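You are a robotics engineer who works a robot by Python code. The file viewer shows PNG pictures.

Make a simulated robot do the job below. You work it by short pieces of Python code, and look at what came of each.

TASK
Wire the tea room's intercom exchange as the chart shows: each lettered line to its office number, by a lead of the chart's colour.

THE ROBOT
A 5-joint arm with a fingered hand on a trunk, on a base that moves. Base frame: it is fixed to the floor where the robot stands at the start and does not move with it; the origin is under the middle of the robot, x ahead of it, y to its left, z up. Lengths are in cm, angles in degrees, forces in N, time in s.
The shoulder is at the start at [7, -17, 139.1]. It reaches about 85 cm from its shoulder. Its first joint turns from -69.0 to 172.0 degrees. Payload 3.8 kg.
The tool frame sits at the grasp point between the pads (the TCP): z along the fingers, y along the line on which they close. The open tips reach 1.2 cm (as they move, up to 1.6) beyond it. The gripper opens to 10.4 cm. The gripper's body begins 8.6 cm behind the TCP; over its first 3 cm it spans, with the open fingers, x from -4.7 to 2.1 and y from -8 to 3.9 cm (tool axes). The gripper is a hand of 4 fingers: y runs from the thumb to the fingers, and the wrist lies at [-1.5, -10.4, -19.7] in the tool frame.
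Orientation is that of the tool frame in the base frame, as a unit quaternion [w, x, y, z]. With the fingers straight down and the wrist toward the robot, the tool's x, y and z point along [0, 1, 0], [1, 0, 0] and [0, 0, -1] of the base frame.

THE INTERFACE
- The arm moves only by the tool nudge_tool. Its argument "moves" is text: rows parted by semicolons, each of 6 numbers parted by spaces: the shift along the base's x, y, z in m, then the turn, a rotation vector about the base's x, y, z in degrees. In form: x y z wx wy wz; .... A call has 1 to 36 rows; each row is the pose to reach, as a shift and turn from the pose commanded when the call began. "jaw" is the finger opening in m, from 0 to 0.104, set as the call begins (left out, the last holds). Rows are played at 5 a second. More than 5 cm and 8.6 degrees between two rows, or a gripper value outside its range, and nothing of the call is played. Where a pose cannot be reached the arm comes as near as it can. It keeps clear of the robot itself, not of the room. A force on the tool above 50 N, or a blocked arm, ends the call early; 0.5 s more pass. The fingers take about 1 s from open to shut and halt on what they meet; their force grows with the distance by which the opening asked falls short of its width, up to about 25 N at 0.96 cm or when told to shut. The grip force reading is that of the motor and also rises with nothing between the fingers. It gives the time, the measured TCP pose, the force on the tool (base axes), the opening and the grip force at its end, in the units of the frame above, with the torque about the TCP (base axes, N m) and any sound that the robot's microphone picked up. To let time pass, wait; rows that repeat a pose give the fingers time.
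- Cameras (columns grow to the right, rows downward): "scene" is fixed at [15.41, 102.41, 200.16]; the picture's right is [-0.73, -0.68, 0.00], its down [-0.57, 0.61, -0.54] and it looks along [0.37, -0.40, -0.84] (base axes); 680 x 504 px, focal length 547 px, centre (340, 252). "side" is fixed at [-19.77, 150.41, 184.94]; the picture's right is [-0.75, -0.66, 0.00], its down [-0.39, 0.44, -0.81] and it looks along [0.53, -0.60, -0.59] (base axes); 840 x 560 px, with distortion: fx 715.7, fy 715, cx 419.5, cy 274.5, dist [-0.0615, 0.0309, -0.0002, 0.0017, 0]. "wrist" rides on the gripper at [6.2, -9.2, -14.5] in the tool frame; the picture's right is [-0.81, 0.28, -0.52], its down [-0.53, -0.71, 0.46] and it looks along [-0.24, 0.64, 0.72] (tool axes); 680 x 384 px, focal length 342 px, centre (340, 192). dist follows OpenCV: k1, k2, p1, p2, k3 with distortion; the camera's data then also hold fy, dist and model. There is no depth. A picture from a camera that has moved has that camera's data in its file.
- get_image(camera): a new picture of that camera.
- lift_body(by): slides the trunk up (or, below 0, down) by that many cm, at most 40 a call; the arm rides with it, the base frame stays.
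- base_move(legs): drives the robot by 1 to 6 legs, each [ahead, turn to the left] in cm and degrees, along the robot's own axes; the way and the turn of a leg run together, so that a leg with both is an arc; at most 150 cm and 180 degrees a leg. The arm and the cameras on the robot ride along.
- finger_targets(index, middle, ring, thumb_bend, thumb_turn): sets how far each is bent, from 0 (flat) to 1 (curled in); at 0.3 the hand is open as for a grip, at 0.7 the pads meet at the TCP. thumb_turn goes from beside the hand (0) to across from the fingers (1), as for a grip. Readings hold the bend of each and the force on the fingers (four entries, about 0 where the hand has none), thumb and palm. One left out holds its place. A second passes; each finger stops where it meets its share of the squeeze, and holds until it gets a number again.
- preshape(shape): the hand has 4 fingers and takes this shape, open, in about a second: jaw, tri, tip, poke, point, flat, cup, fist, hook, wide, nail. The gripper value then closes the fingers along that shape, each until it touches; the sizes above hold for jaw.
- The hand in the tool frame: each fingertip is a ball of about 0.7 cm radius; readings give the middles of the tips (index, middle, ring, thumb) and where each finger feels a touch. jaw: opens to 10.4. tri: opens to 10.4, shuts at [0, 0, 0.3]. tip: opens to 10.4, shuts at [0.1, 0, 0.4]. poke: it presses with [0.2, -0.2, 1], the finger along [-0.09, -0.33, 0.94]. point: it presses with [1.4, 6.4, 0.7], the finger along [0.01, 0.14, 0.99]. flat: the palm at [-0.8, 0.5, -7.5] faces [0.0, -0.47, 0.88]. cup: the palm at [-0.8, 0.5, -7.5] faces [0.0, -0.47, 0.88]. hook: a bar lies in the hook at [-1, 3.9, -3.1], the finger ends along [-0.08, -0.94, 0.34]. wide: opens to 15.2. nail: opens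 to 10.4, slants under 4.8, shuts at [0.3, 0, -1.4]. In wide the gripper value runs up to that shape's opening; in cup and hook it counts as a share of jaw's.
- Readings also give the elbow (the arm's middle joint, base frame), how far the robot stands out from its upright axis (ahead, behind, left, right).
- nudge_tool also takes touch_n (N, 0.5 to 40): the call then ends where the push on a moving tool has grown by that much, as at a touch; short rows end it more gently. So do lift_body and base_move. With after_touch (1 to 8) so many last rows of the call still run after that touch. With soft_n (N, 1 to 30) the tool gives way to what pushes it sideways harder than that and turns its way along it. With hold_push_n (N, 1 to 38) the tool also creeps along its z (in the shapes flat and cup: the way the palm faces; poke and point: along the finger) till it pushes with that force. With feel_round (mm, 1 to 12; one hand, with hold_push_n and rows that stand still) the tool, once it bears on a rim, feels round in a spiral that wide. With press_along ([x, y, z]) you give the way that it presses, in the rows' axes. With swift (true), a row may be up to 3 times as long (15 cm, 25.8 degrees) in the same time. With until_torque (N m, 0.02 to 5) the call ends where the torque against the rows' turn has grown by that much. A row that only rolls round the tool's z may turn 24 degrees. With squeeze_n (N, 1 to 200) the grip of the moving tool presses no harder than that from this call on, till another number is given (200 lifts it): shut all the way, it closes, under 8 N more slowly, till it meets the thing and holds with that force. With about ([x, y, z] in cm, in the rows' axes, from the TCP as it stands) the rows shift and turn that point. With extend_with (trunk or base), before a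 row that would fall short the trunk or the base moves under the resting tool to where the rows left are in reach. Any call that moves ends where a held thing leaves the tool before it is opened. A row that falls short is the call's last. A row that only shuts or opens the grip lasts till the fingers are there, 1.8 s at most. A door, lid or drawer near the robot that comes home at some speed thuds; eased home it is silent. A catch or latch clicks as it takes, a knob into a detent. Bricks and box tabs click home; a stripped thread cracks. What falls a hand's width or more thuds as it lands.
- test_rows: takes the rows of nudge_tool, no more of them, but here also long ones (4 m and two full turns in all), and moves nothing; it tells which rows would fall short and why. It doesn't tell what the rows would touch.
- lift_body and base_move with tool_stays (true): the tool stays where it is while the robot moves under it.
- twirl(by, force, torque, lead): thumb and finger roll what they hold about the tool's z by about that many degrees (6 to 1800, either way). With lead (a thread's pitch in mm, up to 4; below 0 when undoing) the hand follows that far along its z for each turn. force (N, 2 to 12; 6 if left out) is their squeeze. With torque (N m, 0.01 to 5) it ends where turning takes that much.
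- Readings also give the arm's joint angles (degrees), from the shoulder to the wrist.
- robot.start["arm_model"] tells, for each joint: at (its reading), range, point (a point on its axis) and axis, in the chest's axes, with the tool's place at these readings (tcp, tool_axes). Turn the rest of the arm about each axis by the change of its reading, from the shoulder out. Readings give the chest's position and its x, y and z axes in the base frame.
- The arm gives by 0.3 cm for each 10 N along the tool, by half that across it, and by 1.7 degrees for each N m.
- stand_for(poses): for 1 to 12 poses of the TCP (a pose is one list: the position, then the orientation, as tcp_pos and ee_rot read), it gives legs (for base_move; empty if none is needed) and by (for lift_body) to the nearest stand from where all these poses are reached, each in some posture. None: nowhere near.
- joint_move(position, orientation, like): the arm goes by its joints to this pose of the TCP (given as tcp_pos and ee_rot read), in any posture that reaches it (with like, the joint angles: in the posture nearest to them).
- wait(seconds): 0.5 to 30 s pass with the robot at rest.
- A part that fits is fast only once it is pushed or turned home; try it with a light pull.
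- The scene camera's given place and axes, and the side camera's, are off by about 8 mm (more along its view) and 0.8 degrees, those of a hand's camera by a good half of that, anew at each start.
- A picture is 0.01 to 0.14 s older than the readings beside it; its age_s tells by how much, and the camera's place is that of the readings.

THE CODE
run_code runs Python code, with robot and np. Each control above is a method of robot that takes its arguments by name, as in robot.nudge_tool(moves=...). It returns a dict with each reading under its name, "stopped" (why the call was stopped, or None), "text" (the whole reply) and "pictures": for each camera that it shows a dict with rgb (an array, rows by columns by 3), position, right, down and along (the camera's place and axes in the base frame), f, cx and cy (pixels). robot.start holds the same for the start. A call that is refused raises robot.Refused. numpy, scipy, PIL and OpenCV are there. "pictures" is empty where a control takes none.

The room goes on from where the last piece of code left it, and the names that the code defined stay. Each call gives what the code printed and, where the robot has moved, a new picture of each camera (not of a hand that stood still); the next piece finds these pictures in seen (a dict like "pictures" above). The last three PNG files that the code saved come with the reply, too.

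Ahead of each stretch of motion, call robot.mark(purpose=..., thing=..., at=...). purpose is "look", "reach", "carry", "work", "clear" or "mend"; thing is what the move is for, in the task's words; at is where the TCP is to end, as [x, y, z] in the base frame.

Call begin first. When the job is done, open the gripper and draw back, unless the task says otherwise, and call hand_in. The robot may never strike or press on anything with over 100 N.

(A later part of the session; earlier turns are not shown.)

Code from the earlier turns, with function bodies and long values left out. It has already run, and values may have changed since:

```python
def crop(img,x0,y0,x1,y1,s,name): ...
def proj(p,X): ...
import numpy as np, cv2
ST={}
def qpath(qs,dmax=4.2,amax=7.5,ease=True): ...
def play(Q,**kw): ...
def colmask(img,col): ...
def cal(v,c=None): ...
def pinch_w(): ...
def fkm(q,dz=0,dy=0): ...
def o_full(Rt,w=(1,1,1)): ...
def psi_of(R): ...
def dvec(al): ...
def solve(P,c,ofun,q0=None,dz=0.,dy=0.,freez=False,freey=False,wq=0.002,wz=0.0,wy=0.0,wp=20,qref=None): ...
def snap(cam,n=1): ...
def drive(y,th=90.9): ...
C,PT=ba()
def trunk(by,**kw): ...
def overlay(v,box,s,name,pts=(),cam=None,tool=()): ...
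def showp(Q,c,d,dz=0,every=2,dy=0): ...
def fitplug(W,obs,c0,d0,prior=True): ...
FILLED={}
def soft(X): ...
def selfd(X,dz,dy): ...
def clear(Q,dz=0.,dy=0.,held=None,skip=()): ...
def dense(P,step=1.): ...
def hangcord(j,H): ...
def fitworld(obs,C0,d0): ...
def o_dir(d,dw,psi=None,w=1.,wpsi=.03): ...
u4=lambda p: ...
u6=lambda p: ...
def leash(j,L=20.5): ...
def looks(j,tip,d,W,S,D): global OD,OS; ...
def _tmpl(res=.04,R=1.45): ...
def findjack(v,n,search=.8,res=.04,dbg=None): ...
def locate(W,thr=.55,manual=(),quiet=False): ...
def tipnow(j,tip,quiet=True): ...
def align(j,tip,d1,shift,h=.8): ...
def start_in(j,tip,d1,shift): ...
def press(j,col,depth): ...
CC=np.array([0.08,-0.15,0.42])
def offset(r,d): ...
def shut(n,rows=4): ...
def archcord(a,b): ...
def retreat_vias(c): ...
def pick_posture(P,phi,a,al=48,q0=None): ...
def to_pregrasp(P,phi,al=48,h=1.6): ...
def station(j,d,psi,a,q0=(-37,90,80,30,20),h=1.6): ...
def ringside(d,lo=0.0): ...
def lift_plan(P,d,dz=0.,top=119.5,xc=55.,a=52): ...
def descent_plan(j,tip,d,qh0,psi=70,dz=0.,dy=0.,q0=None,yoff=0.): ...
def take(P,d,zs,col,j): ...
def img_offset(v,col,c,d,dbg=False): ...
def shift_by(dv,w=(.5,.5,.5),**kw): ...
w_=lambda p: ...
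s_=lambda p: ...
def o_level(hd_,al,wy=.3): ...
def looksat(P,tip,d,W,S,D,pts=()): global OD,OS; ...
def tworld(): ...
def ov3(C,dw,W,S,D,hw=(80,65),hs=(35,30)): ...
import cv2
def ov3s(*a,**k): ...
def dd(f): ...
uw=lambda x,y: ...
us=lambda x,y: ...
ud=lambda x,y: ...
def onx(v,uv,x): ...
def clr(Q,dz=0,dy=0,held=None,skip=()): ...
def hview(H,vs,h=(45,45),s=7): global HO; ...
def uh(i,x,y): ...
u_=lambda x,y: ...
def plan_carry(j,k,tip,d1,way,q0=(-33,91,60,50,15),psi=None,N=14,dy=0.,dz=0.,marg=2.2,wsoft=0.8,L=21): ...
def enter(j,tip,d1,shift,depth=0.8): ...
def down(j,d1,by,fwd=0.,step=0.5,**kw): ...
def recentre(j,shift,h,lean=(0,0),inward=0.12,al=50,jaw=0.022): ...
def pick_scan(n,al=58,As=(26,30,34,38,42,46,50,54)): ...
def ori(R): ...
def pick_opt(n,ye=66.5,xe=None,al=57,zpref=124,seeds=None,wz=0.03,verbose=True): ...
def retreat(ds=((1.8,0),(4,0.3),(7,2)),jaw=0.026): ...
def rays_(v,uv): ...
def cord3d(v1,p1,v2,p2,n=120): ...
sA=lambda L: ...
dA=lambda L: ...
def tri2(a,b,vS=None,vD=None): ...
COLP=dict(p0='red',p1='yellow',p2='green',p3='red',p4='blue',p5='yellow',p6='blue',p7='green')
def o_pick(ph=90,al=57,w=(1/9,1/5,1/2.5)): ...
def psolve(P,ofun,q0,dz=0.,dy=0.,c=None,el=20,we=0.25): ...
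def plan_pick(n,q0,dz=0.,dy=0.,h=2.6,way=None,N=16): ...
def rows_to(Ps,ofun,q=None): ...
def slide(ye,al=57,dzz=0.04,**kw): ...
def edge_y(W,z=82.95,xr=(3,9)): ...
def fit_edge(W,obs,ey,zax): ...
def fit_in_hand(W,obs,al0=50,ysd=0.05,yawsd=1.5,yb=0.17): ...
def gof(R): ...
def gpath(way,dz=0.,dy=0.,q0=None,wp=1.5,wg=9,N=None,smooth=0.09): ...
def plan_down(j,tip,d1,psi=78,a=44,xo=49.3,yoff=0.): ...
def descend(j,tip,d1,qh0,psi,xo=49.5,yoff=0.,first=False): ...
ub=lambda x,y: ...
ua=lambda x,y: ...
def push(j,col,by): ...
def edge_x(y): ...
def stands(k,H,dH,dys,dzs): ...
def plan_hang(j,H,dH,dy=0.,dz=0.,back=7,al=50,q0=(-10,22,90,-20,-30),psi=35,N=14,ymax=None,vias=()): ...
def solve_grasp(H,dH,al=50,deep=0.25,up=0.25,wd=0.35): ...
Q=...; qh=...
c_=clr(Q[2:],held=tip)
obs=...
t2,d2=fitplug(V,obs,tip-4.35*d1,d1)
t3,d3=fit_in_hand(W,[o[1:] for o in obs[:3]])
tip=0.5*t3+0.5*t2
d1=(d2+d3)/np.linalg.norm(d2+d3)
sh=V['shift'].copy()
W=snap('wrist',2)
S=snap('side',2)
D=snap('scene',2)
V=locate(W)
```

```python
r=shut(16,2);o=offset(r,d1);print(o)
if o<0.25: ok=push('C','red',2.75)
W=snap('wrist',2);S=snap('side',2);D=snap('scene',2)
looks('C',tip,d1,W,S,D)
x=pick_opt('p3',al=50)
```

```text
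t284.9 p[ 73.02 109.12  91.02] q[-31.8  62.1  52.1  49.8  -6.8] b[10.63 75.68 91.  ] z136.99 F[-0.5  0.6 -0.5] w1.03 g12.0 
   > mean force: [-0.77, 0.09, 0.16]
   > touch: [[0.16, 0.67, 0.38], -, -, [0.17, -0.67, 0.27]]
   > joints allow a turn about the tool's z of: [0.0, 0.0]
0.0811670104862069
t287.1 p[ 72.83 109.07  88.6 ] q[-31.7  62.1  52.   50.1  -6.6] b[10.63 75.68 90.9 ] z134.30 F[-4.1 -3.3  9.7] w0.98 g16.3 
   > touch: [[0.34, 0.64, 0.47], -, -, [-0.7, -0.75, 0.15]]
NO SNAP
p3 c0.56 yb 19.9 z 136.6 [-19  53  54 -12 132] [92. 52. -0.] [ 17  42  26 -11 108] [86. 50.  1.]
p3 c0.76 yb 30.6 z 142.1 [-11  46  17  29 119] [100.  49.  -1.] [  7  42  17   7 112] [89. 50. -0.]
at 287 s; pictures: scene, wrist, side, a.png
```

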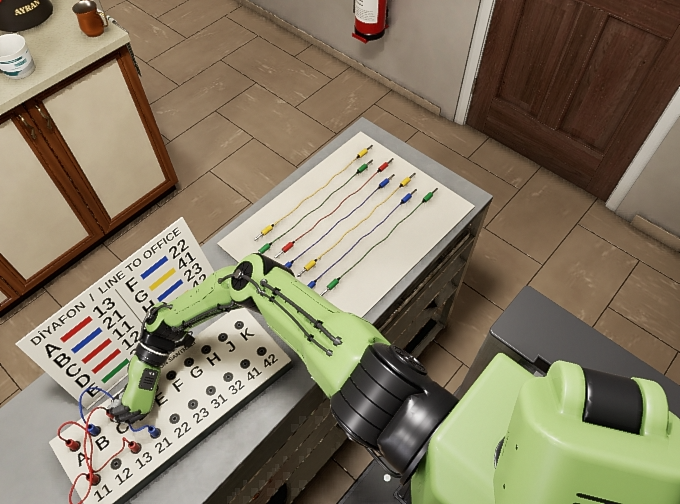

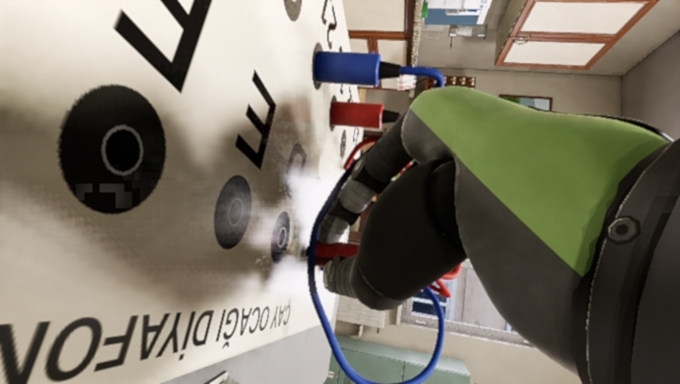

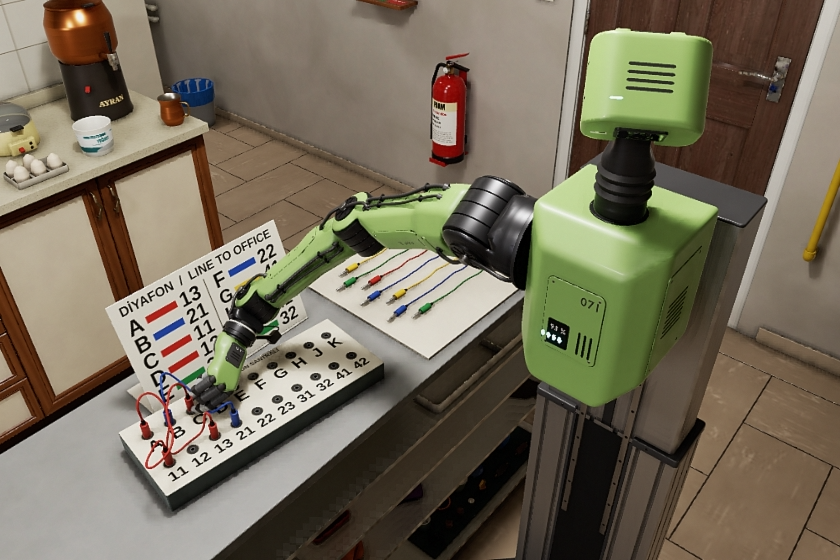

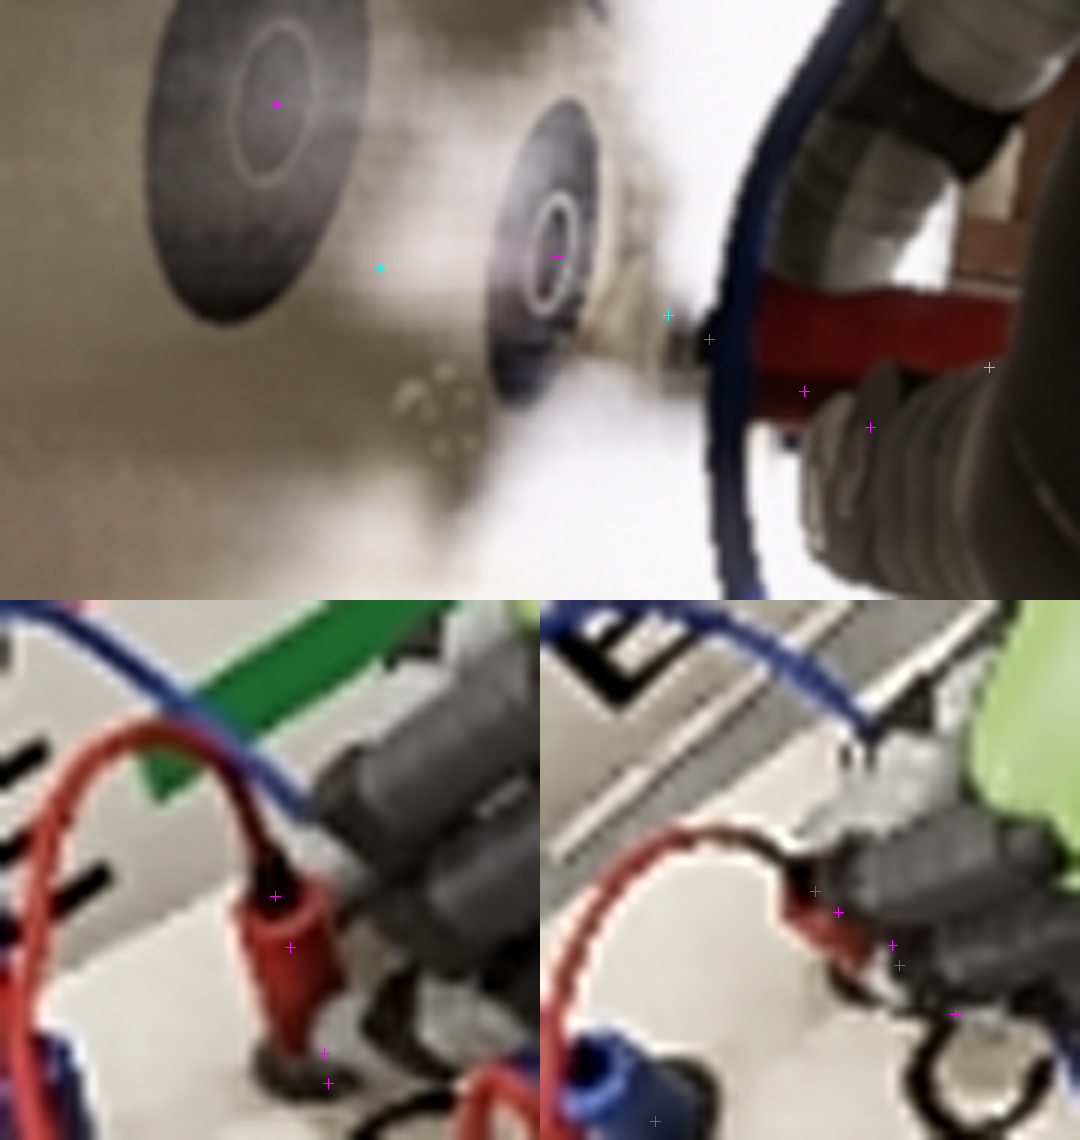

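```python
robot.mark(purpose='mend',thing='red plug into jack C',at=[float(x) for x in ST['p']])
print(ST['tips'])
r=recentre('C',V['shift'],2.35,inward=0.25)
d1=dvec(50);tip=CC+4.5*d1
W=snap('wrist',2);S=snap('side',2);D=snap('scene',2)
V=locate(W);e=V['tp']+V['tR']@CC-PT['C'];ps=np.radians(psi_of(ST['R']));print(e,'inward',e[0]*np.cos(ps)+e[1]*np.sin(ps),'lateral',-e[0]*np.sin(ps)+e[1]*np.cos(ps))
looks('C',tip,d1,V,S,D)
```

```text
[[ 0.46  0.9   0.26]
 [-0.73 -0.17 -5.93]
 [-2.51 -0.36 -6.47]
 [-0.68 -1.15  0.22]]
[-36.5  67.5  56.9  45.4  -2.9] 0.0 59.69210200584416
t289.7 p[ 73.32 109.42  89.41] q[-36.4  67.3  57.   44.9  -3.2] b[10.63 75.68 90.9 ] z134.32 F[ 0.6  0.  -0.3] w2.20 g0.1 
   > joints allow a turn about the tool's z of: [0.0, 0.0]
D 0.74 [-0.13 -0.08]; E 0.59 [-0.13 -0.05]; F 0.58 [-0.11 -0.01]; 
shift [ 0.14 -0.03  0.06 -0.04 -0.   -0.06] res [ 0.1 -0.1 -0.1  0.6  0.1 -0.2]
[0.41 0.29 2.03] inward 0.4619461528673652 lateral -0.20279093737437956
at 290 s; pictures: scene, wrist, side, a.png
```

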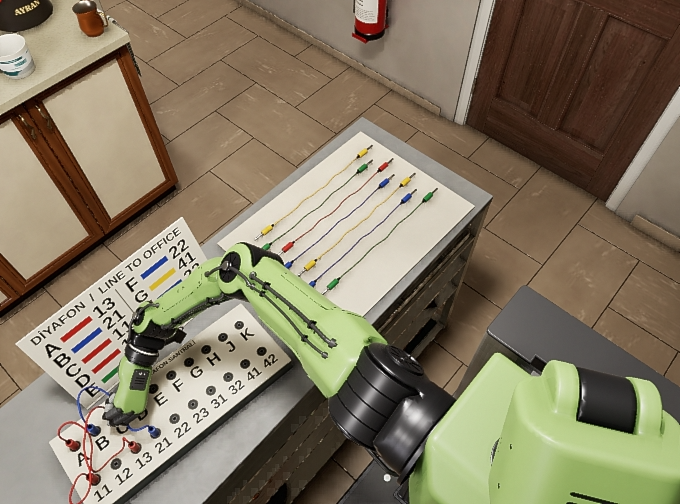

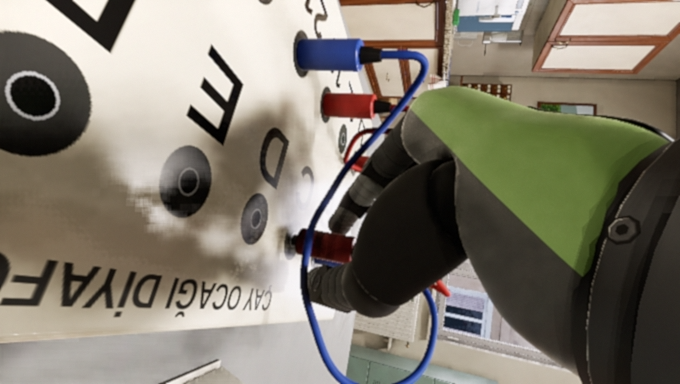

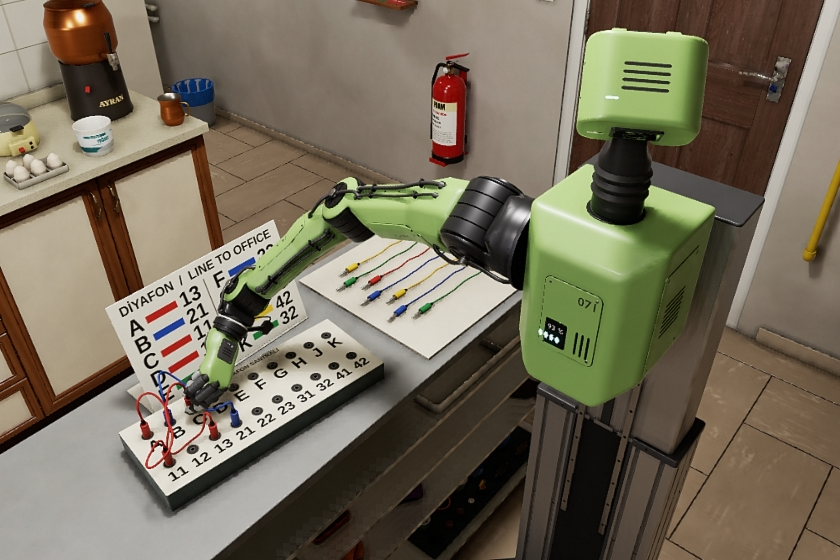

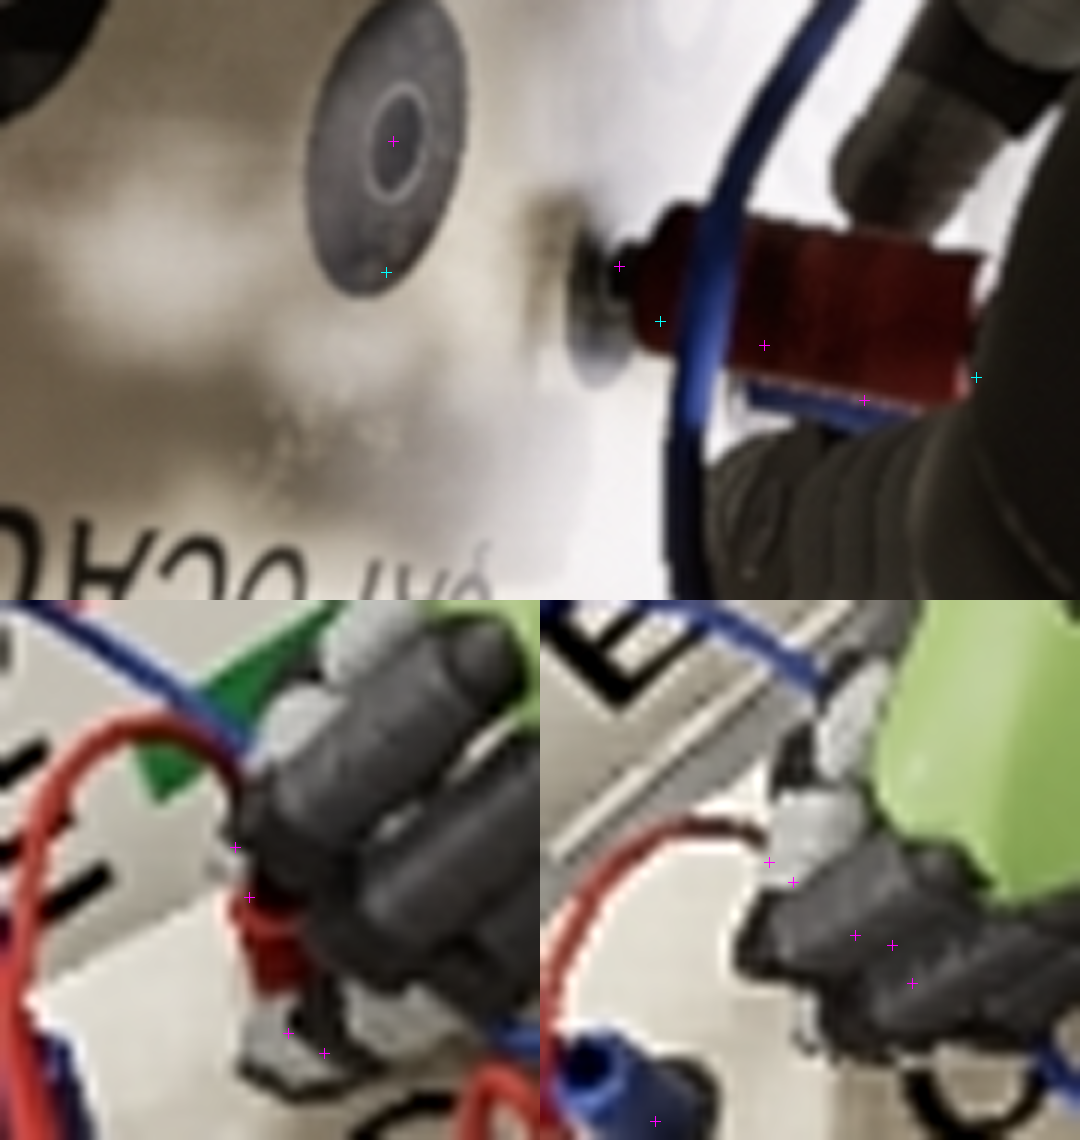

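```python
p0,R0=fkm(ST['q']);hz=np.array([np.cos(ps),np.sin(ps),0])
q,_,_,c=solve(p0+R0@CC-0.17*hz,CC,o_full(R0,(.5,.5,.5)))
r=play([q]*4,jaw=0.0,squeeze_n=17);o=offset(r,d1);print(o)
if o<0.05: ok=push('C','red',1.35)
W=snap('wrist',2);S=snap('side',2);D=snap('scene',2)
looks('C',tip,d1,W,S,D)
```

```text
t291.0 p[ 73.3  109.39  89.4 ] q[-36.5  67.3  56.8  45.3  -3.2] b[10.63 75.68 91.  ] z134.31 F[-0.6  1.3  1. ] w0.71 g17.2 
   > mean force: [-0.54, 1.36, 0.66]
   > touch: [[0.29, 0.8, 0.39], -, -, [0.1, -0.69, 0.18]]
   > joints allow a turn about the tool's z of: [0.0, 0.0]
-0.4087017952103675
t292.4 p[ 73.25 109.49  88.55] q[-36.5  67.9  56.7  45.7  -3. ] b[10.63 75.68 90.9 ] z132.97 F[-1.   0.6 16.5] w0.78 g17.0 
   > touch: [[0.06, 0.79, 0.36], -, -, [-0.22, -0.55, 0.08]]
   > heard: snap
t293.8 p[ 73.3  109.49  88.95] q[-36.9  67.4  57.3  44.8  -3.2] b[10.63 75.69 91.  ] z134.30 F[ 0.4  5.4 -4.4] w0.77 g17.1 
   > touch: [[0.2, 0.81, 0.32], -, -, [0.12, -0.71, 0.09]]
pull 4.4 N
at 294 s; pictures: scene, wrist, side, a.png
```

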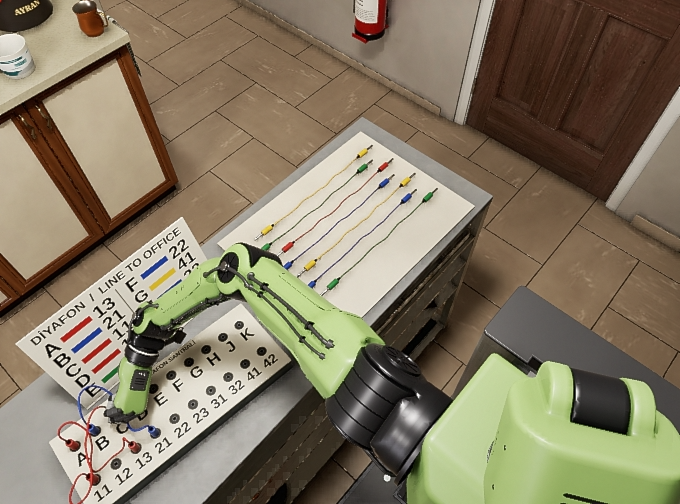

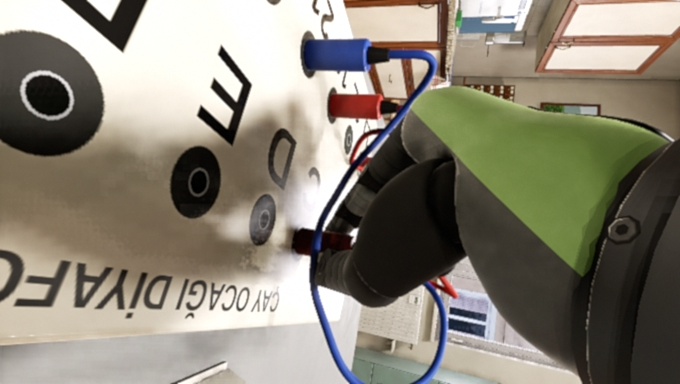

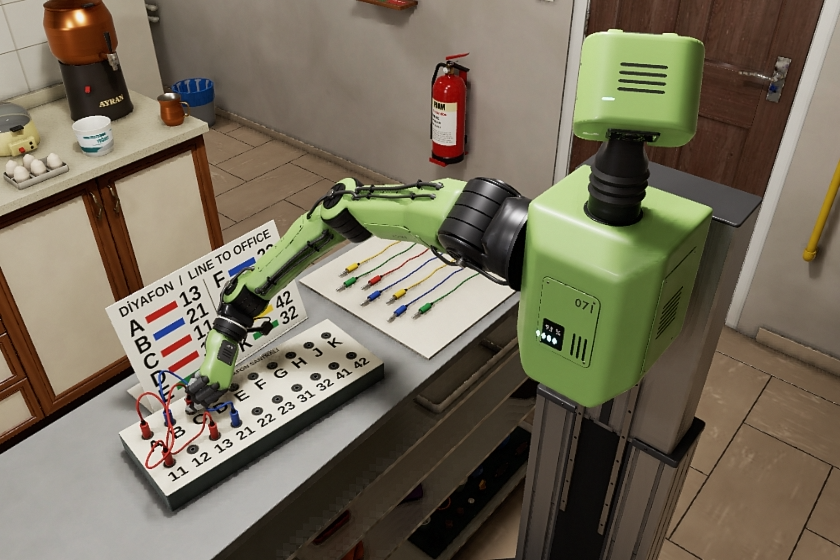

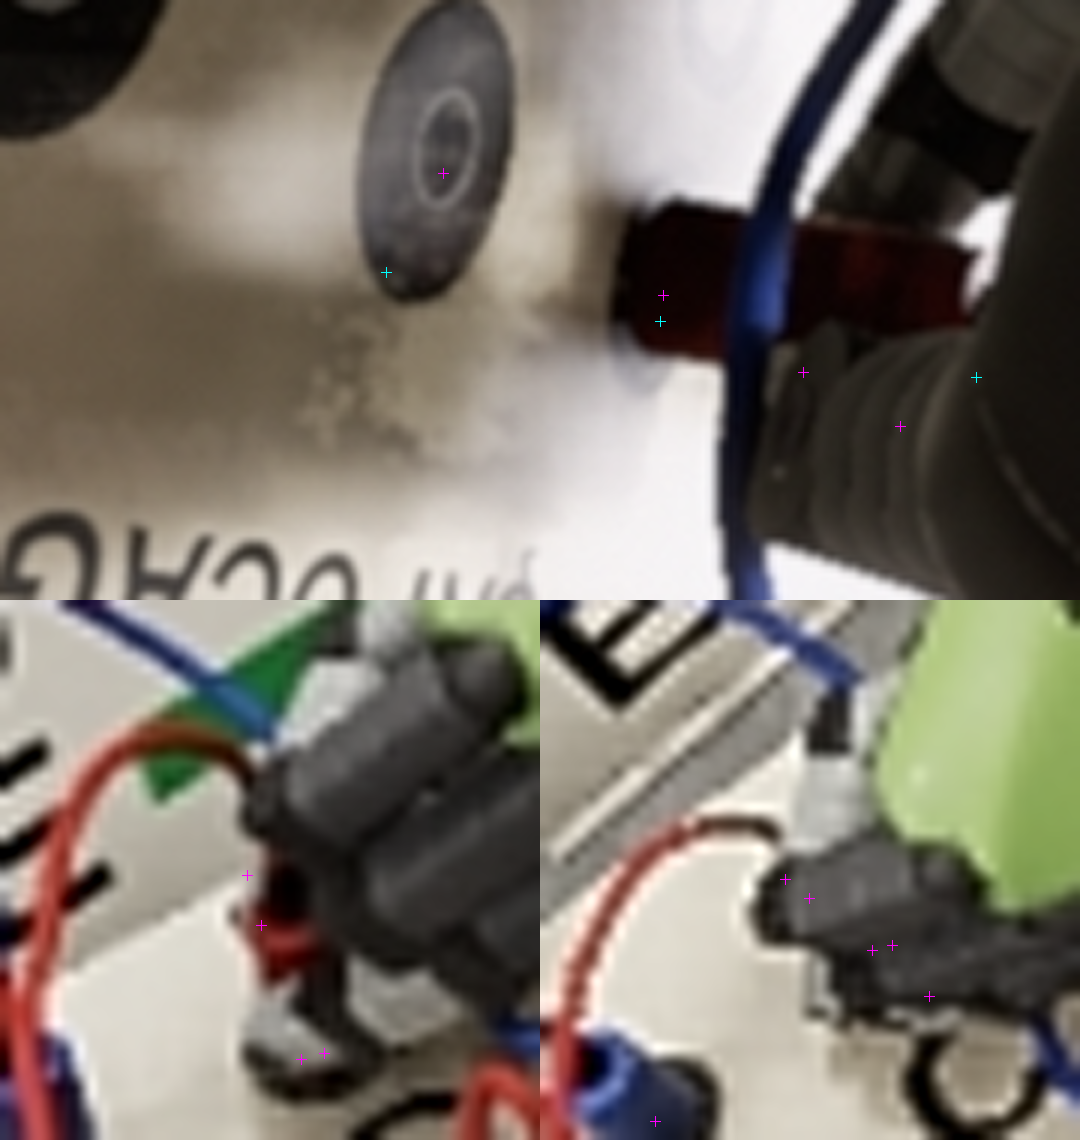

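```python
def lift_scan(xp,dz,dy,Ps):
  for P in Ps:
    s=''
    for g in ((-.5,.3,.8),(0,.4,.9),(.35,.4,.85),(.7,.26,.66)):
        g=np.array(g);g/=np.linalg.norm(g);best=None
        for q0 in ((-40,80,20,60,120),(-40,110,20,80,60),(-40,125,40,90,0),(-20,130,60,20,100),(-10,70,60,40,60)):
            q,c=psolve(np.array(P,float),lambda R:(gof(R)-g)*8,q0,dz=dz,dy=dy,el=15)
            if best is None or c<best[1]-.01: best=(q,c)
        s+=' | %s c%.1f'%(np.round(best[0]).astype(int),best[1])
    print(P,s)
for yb,z in ((19.9,136.6),(30.6,142.1)):
    print(yb,z);lift_scan(79,z-ST['cp'][2],yb-ST['b'][1],[(79,66,96),(78,66,108),(76,66,117),(68,68,121),(58,72,122),(50,yb+50,120)])
```

```text
19.9 136.6
(79, 66, 96)  | [ 36  44  42 -87 155] c0.1 | [ 55  47  14 -73  88] c1.7 | [ 55  45  14 -59  -7] c0.5 | [ 24  46  56 -63 -11] c0.0
(78, 66, 108)  | [-54 105  49  35 166] c0.5 | [-64 116  42  45 110] c2.1 | [-64 116  42  58  33] c0.0 | [-43  98  55  48  11] c0.0
(76, 66, 117)  | [-54 111  33  63 166] c0.0 | [-64 121  25  75  94] c0.9 | [-64 119  25  89   5] c0.0 | [-42 105  41  76   4] c0.0
(68, 68, 121)  | [-51 118  38  74 153] c0.0 | [-64 130  24  93  79] c0.9 | [-64 126  23 106 -16] c0.5 | [-42 112  44  88  -6] c0.0
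(58, 72, 122)  | [-46 126  53  68 151] c0.0 | [-59 140  38  91  75] c1.7 | [-62 135  34 107 -24] c1.3 | [-38 119  61  80  -5] c0.0
(50, 69.9, 120)  | [-45 131  67  66 138] c0.0 | [-49 140  63  80  76] c3.8 | [-49 134  62  93 -10] c3.8 | [-43 126  69  85 -21] c0.0
30.6 142.1
(79, 66, 96)  | [-37  68  68 -11 162] c1.9 | [-36  71  68  -8  98] c13.1 | [-36  71  71   0  22] c6.6 | [-37  71  72   0  10] c0.1
(78, 66, 108)  | [-56  94  45  46 155] c0.0 | [-64 105  44  55  88] c1.4 | [-64 102  43  69   0] c0.4 | [-49  89  46  67 -10] c0.0
(76, 66, 117)  | [-56 101  32  74 142] c0.0 | [-64 110  29  84  79] c2.4 | [-64 106  28  98 -14] c1.7 | [-53  98  33  94 -20] c0.0
(68, 68, 121)  | [-61 114  33  92 116] c0.0 | [-64 118  32 101  73] c6.9 | [-54 108  37 107  -1] c8.3 | [-53 104  38 107 -29] c0.6
(58, 72, 122)  | [-61 128  47  95 103] c0.3 | [-57 126  51  96  73] c10.7 | [-55 118  51 107 -16] c10.5 | [-56 116  51 107 -38] c1.1
(50, 80.6, 120)  | [-47 127  74  53 142] c0.0 | [-53 139  68  70  76] c2.9 | [-54 133  66  83 -13] c2.9 | [-44 121  77  70 -17] c0.0
at 294 s; pictures: none, as the robot has not moved
```

```python
x=pick_opt('p3',al=50);XP=x.copy();zp=ST['cp'][2]+x[1];yp=ST['b'][1]+x[0]
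def leave(j,col,zp,yp,ds=((1.8,0),(4.5,0.8),(6,3.)),jaw=0.024):
    qs=retreat(ds);Q=qpath(qs,dmax=2.4);dz=zp-ST['cp'][2];dy=yp-ST['b'][1]
    c1=clr(Q[1:]);c2=[clr([qs[-1]],max(dz,0),f*dy) for f in np.linspace(0,1,12)];print(c1,[c for c in c2 if c])
    assert all(v[0]>1.5 for c in [c1]+c2 for k,v in c.items() if k not in FILLED and k!='soft')
    robot.mark(purpose='clear',thing='%s plug in %s'%(col,j),at=[float(v) for v in fkm(qs[-1],dz,dy)[0]])
    r=play([ST['q'].copy()]*2+list(Q),jaw=jaw)
    if dz>0.7: trunk(zp-ST['cp'][2])
    drive(yp)
    if dz<-0.7: trunk(zp-ST['cp'][2])
leave('C','red',zp,yp)
S=snap('side',4);D=snap('scene',4)
crop(S['rgb'],105,330,305,500,6,'a.png')
crop(D['rgb'],30,350,230,504,6,'b.png')
```

```text
p3 c0.53 yb 18.4 z 136.5 [-18  53  56 -13 132] [92. 52. -0.] [ 18  42  26 -12 107] [86. 50.  0.]
p3 c0.83 yb 29.6 z 142.5 [-10  46  17  29 119] [100.  49.  -1.] [  8  42  17   7 111] [90. 50. -0.]
{'C': (0.7, 0, 1), 'soft': (-0.1, 0, 0)} []
t296.7 p[ 70.91 105.35  96.35] q[-45.6  77.2  48.1  77.2  -9. ] b[10.63 75.68 90.9 ] z134.20 F[0.  0.7 1.3] w2.66 g0.0 
   > joints allow a turn about the tool's z of: [10.0, 0.0]
t297.7 p[ 71.04 105.3   98.57] q[-45.7  77.3  48.   77.3  -9. ] b[10.63 75.68 90.9 ] z136.38 F[-0.3 -0.1  1.2] w2.66 g0.1 
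t301.1 p[71.94 48.94 98.63] q[-45.7  77.3  48.   77.4  -9. ] b[11.39 19.25 90.4 ] z136.47 F[-0.3 -0.6  0.7] w2.66 g0.1
at 301 s; pictures: scene, wrist, side, a.png, b.png
```

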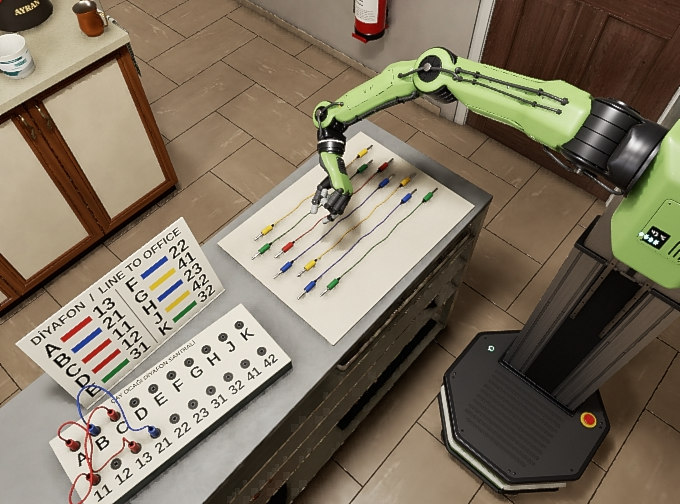

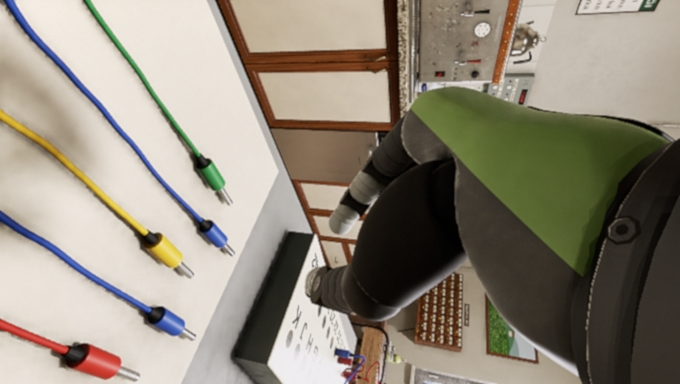

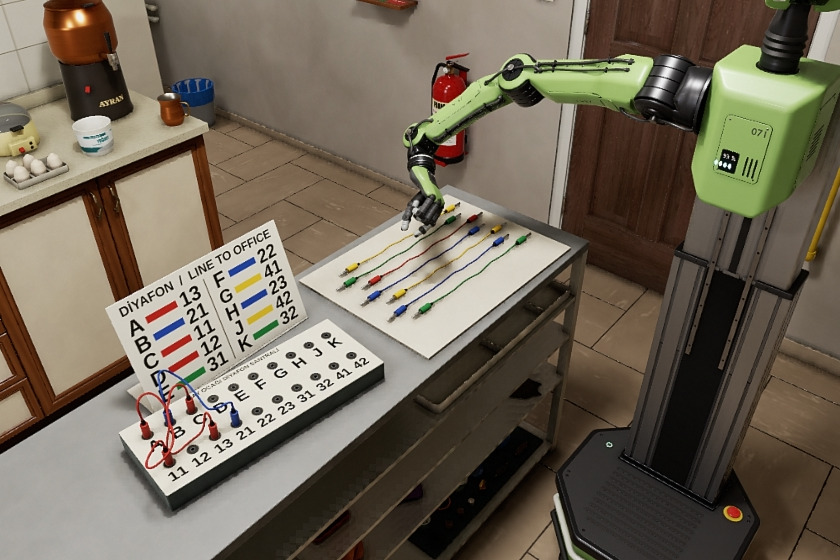

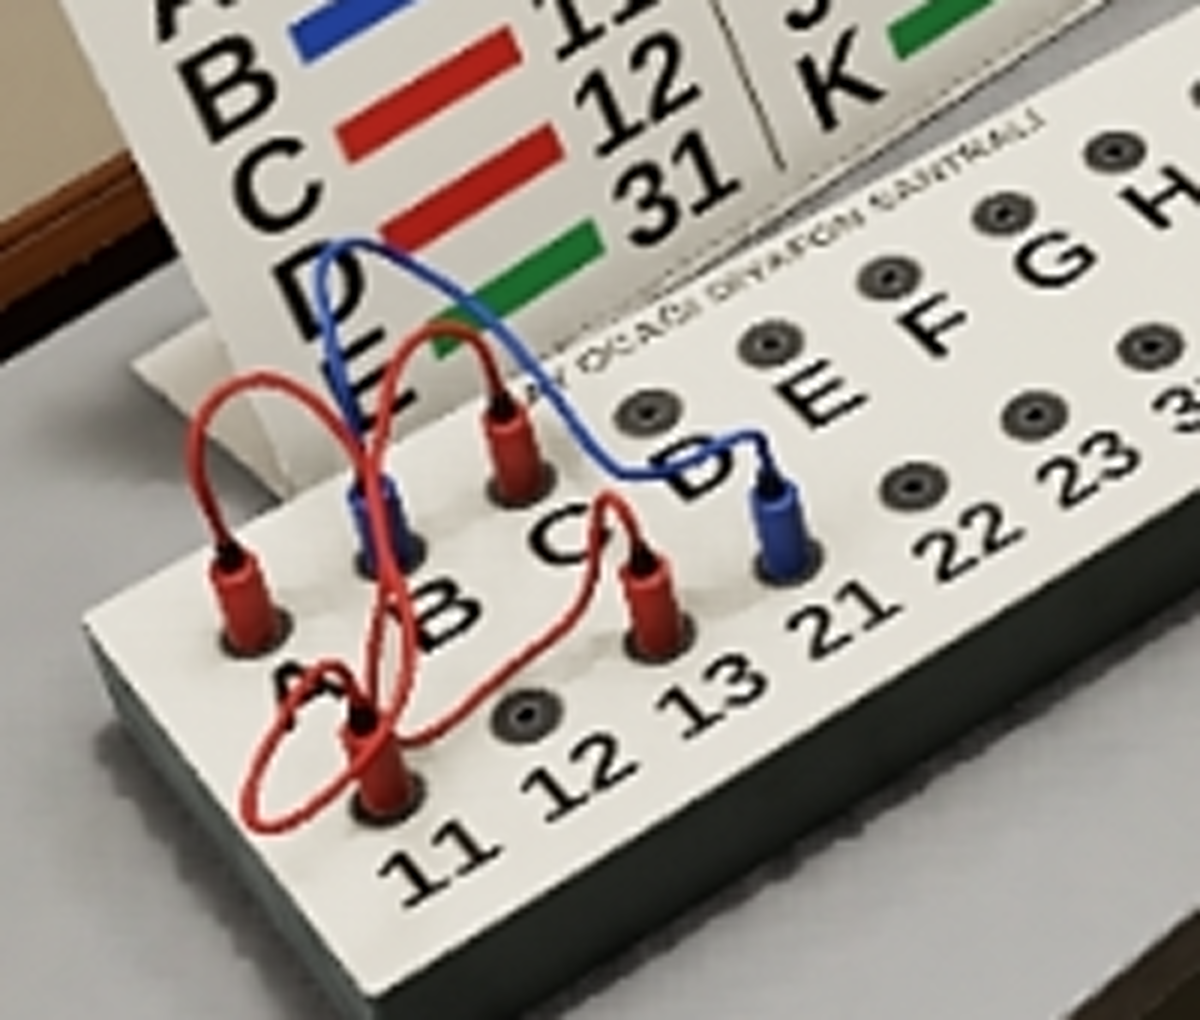

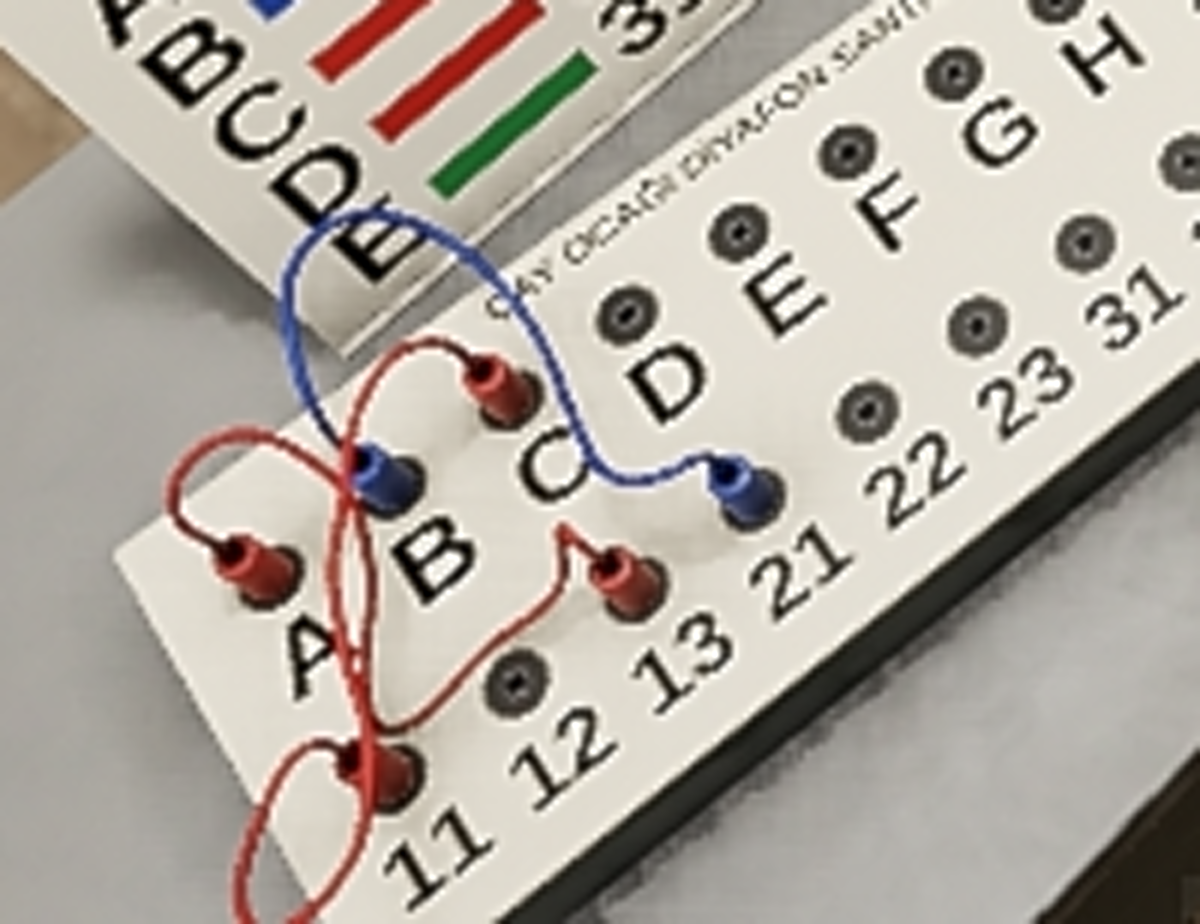

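```python
def o_pick(ph=90,al=50,w=(1/9,1/4,1/2.5)):
    return lambda R:(ori(R)-[ph,al,0])*np.array(w)
def plug_on_mat(W,P,col,z=83.65):
    xs=np.arange(-2.2,2.2,0.04)+P[0];ys=np.arange(-2.5,3.2,0.04)+P[1];Xg,Yg=np.meshgrid(xs,ys)
    u=proj(cal(W),np.c_[Xg.ravel(),Yg.ravel(),np.full(Xg.size,z)]).astype(np.float32).reshape(*Xg.shape,2)
    im=cv2.remap(np.array(W['rgb'],np.float32),u[...,0],u[...,1],cv2.INTER_LINEAR)
    m=colmask(im,col)>0.35
    m=cv2.morphologyEx(m.astype('uint8'),cv2.MORPH_CLOSE,np.ones((5,9),'uint8'))
    m=cv2.morphologyEx(m,cv2.MORPH_OPEN,np.ones((5,13),'uint8'))>0
    wd=m.sum(1)*0.04;ok=np.nonzero(wd>0.9)[0];yf=ys[ok.max()]
    rows=[i for i in ok if yf-0.95<ys[i]<yf-0.35]
    xc=np.median([(xs[m[i]].min()+xs[m[i]].max())/2 for i in rows]);w=np.median(wd[rows])
    v=np.array([xc,yf,z])-np.array(cal(W)['position']);b=0.55*abs(v[1])/np.hypot(v[0],v[2])
    C=np.array([xc,yf-b-1.5,z])+(ST['p']-W['tp'])*[1,1,0];print('plug',C,'width %.2f'%w,'rel. PT',C-P);return C
def reach_pick(n,q0):
    global W,S,D
    Q,q1,qp=plan_pick(n,q0);c=clr(Q)
    assert c.get('chart',(9,))[0]>2.5 and c.get('panel',(9,))[0]>2.5
    robot.mark(purpose='reach',thing=COLP[n]+' lead',at=[float(v) for v in fkm(q1)[0]])
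    r=play(Q,jaw=0.023)
    W=snap('wrist',3);C=plug_on_mat(W,PT[n],COLP[n])
    overlay(W,(190,170,400,330),5,'a.png',pts=np.array([C,C+[0,1.5,0],C+[0,4.35,0]]))
    return C
C=reach_pick('p3',XP[2:7])
```

```text
grasp [-21.  54.  57. -12. 133.] [93.1  51.89 -1.09] 0.27 pre [-29.  60.  67. -20. 143.] [90.21 53.25 -1.41] 0.49 {'table': (1.7, 0, 9), 'mat': (1.3, 0, 9)}
24 {'mat': (3.8, 23, 9)}
t306.4 p[79.35 52.92 86.7 ] q[-29.2  60.1  67.1 -20.1 143.2] b[11.39 19.25 90.4 ] z136.21 F[-0.4  0.7  0.3] w2.30 g0.0 
   > joints allow a turn about the tool's z of: [0.0, 0.0]
plug [79.29 54.36 83.65] width 1.60 rel. PT [ 0.19  0.21 -0.15]
at 306 s; pictures: scene, wrist, side, a.png
```

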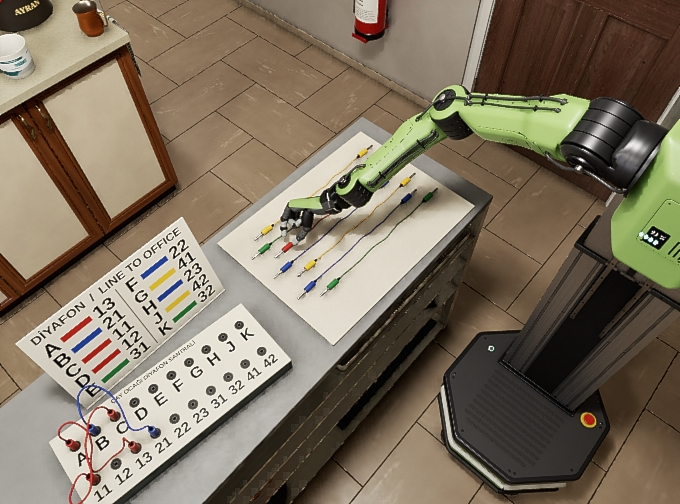

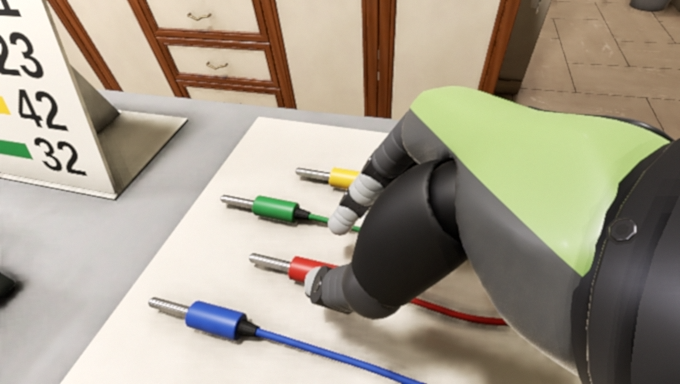

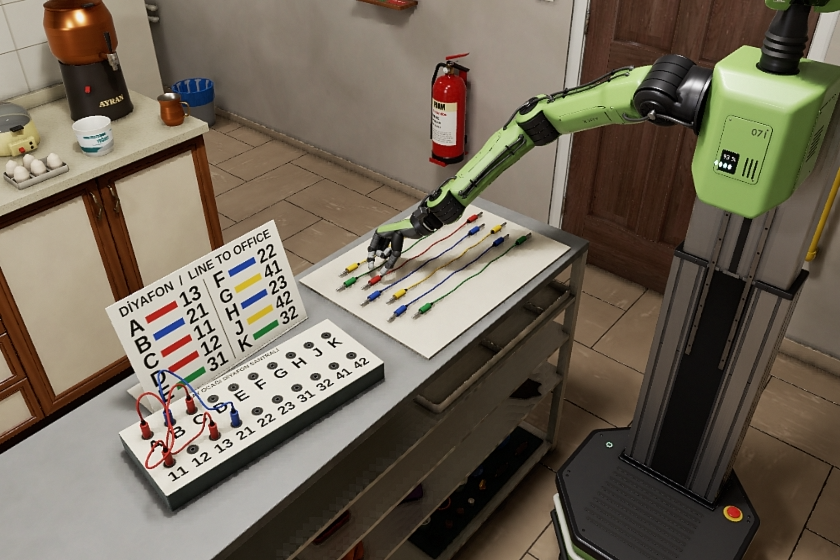

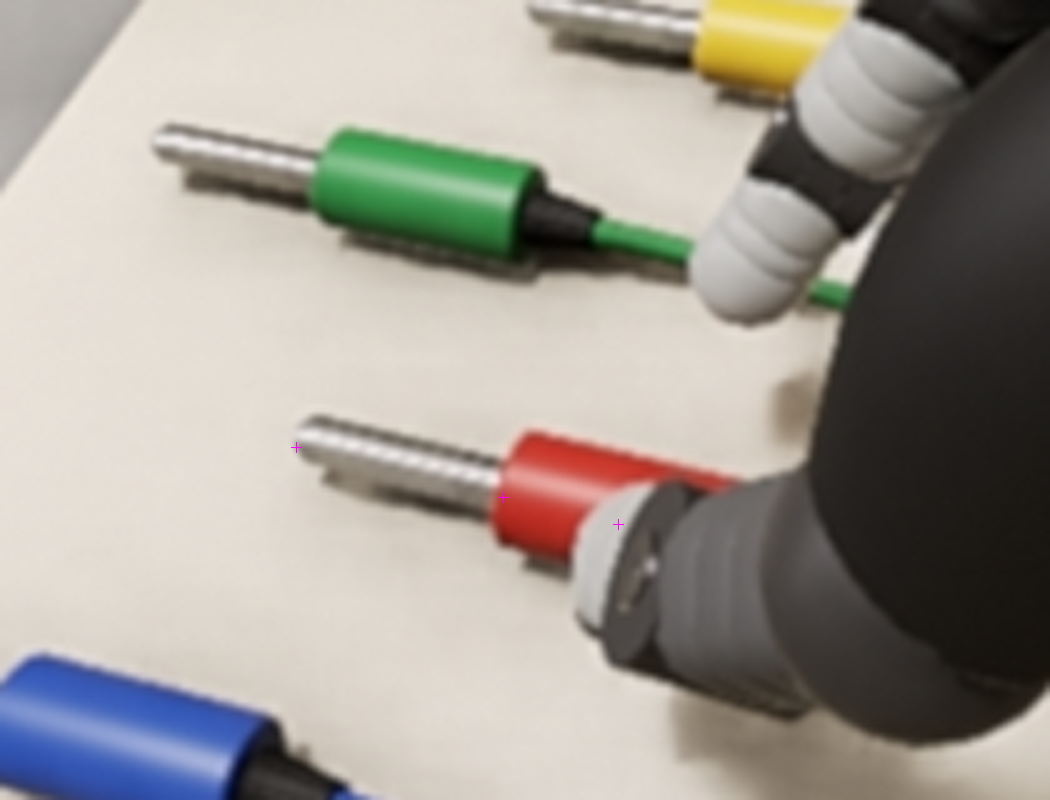

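```python
CP=CC+[0,0.17,0]
def touch_slide(C,col,past=0.78):
    global W,ZF,EY
    EY=edge_y(W)+(ST['p']-W['tp'])[1]
    Pg=np.array([C[0]-0.17,C[1]-0.2,0])
    qs=rows_to([Pg+[0,-.25,85.3],Pg+[0,0,84.5],Pg+[0,0,84.1],Pg+[0,0,83.75],Pg+[0,0,83.4]],o_pick())
    r=play(qs,touch_n=2);assert r['stopped']
    r=shut(3,2);o=offset(r,dvec(50));ZF=(ST['p']+ST['R']@CC)[2];print('flat pinch',pinch_w(),'offset %.2f'%o,ST['finger forces'])
    assert ST['gripper_width']>0.7
    robot.mark(purpose='work',thing=col+' lead, slid to the mat edge',at=[float(C[0]),EY+past-0.3,84.2])
    r=slide(EY+past,al=50);print('offset %.2f'%offset(r,dvec(50)),pinch_w(),ST['finger forces'])
    W=snap('wrist',3);ey=edge_y(W);P=W['tp']+W['tR']@CC
    C2=plug_on_mat(W,P,col,z=P[2]-0.3)-(ST['p']-W['tp'])*[1,1,0]
    print('pinch past edge %.2f, centre past edge %.2f'%(P[1]-ey,C2[1]-ey),'z',P[2],ZF)
    overlay(W,(190,170,400,330),5,'a.png',pts=np.array([C2,C2+[0,1.5,0],C2+[0,4.35,0],[P[0]-4,ey,82.95]]))
    return P[1]-ey,C2[1]-ey
pp,cp=touch_slide(C,'red')
```

```text
edge [65.71 65.68 65.65 65.71 65.77 65.71 65.71 65.62 65.68 65.8  65.74 65.71]
t308.4 p[79.39 54.08 84.18] q[-20.6  54.   57.  -11.6 132.6] b[11.39 19.25 90.4 ] z136.21 F[-0.3  0.8  1.1] w2.31 g0.1 STOP: stopped in row 5: the force on the tool changed by as much as was asked; the commanded pose now lies on the row's line, as far along as the tool got
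   > touch: [[-0.51, 1.97, 1.12], -, -, -]
   > joints allow a turn about the tool's z of: [0.0, 0.0]
   > stopped in row 5: the force on the tool changed by as much as was asked; the commanded pose now lies on the row's line, as far along as the tool got
t309.9 p[79.26 53.94 84.24] q[-20.8  54.   57.3 -11.8 132.8] b[11.39 19.25 90.4 ] z136.21 F[-1.2 -0.2  2. ] w0.68 g3.1 
   > mean force: [0.14, 0.0, 0.97]
   > touch: [[0.07, 0.57, 0.54], -, -, [-0.13, -0.89, 0.54]]
   > joints allow a turn about the tool's z of: [0.0, 0.0]
flat pinch [79.03 54.21 83.95] offset 0.36 [3.5, 0.0, 0.0, 0.0, 3.6, 0.0]
Traceback (most recent call last):
  File "code186", line 17, in <module>
    pp,cp=touch_slide(C,'red')
          ~~~~~~~~~~~^^^^^^^^^
  File "code186", line 9, in touch_slide
    assert ST['gripper_width']>0.7
           ^^^^^^^^^^^^^^^^^^^^^^^
AssertionError
at 310 s; pictures: scene, wrist, side
```

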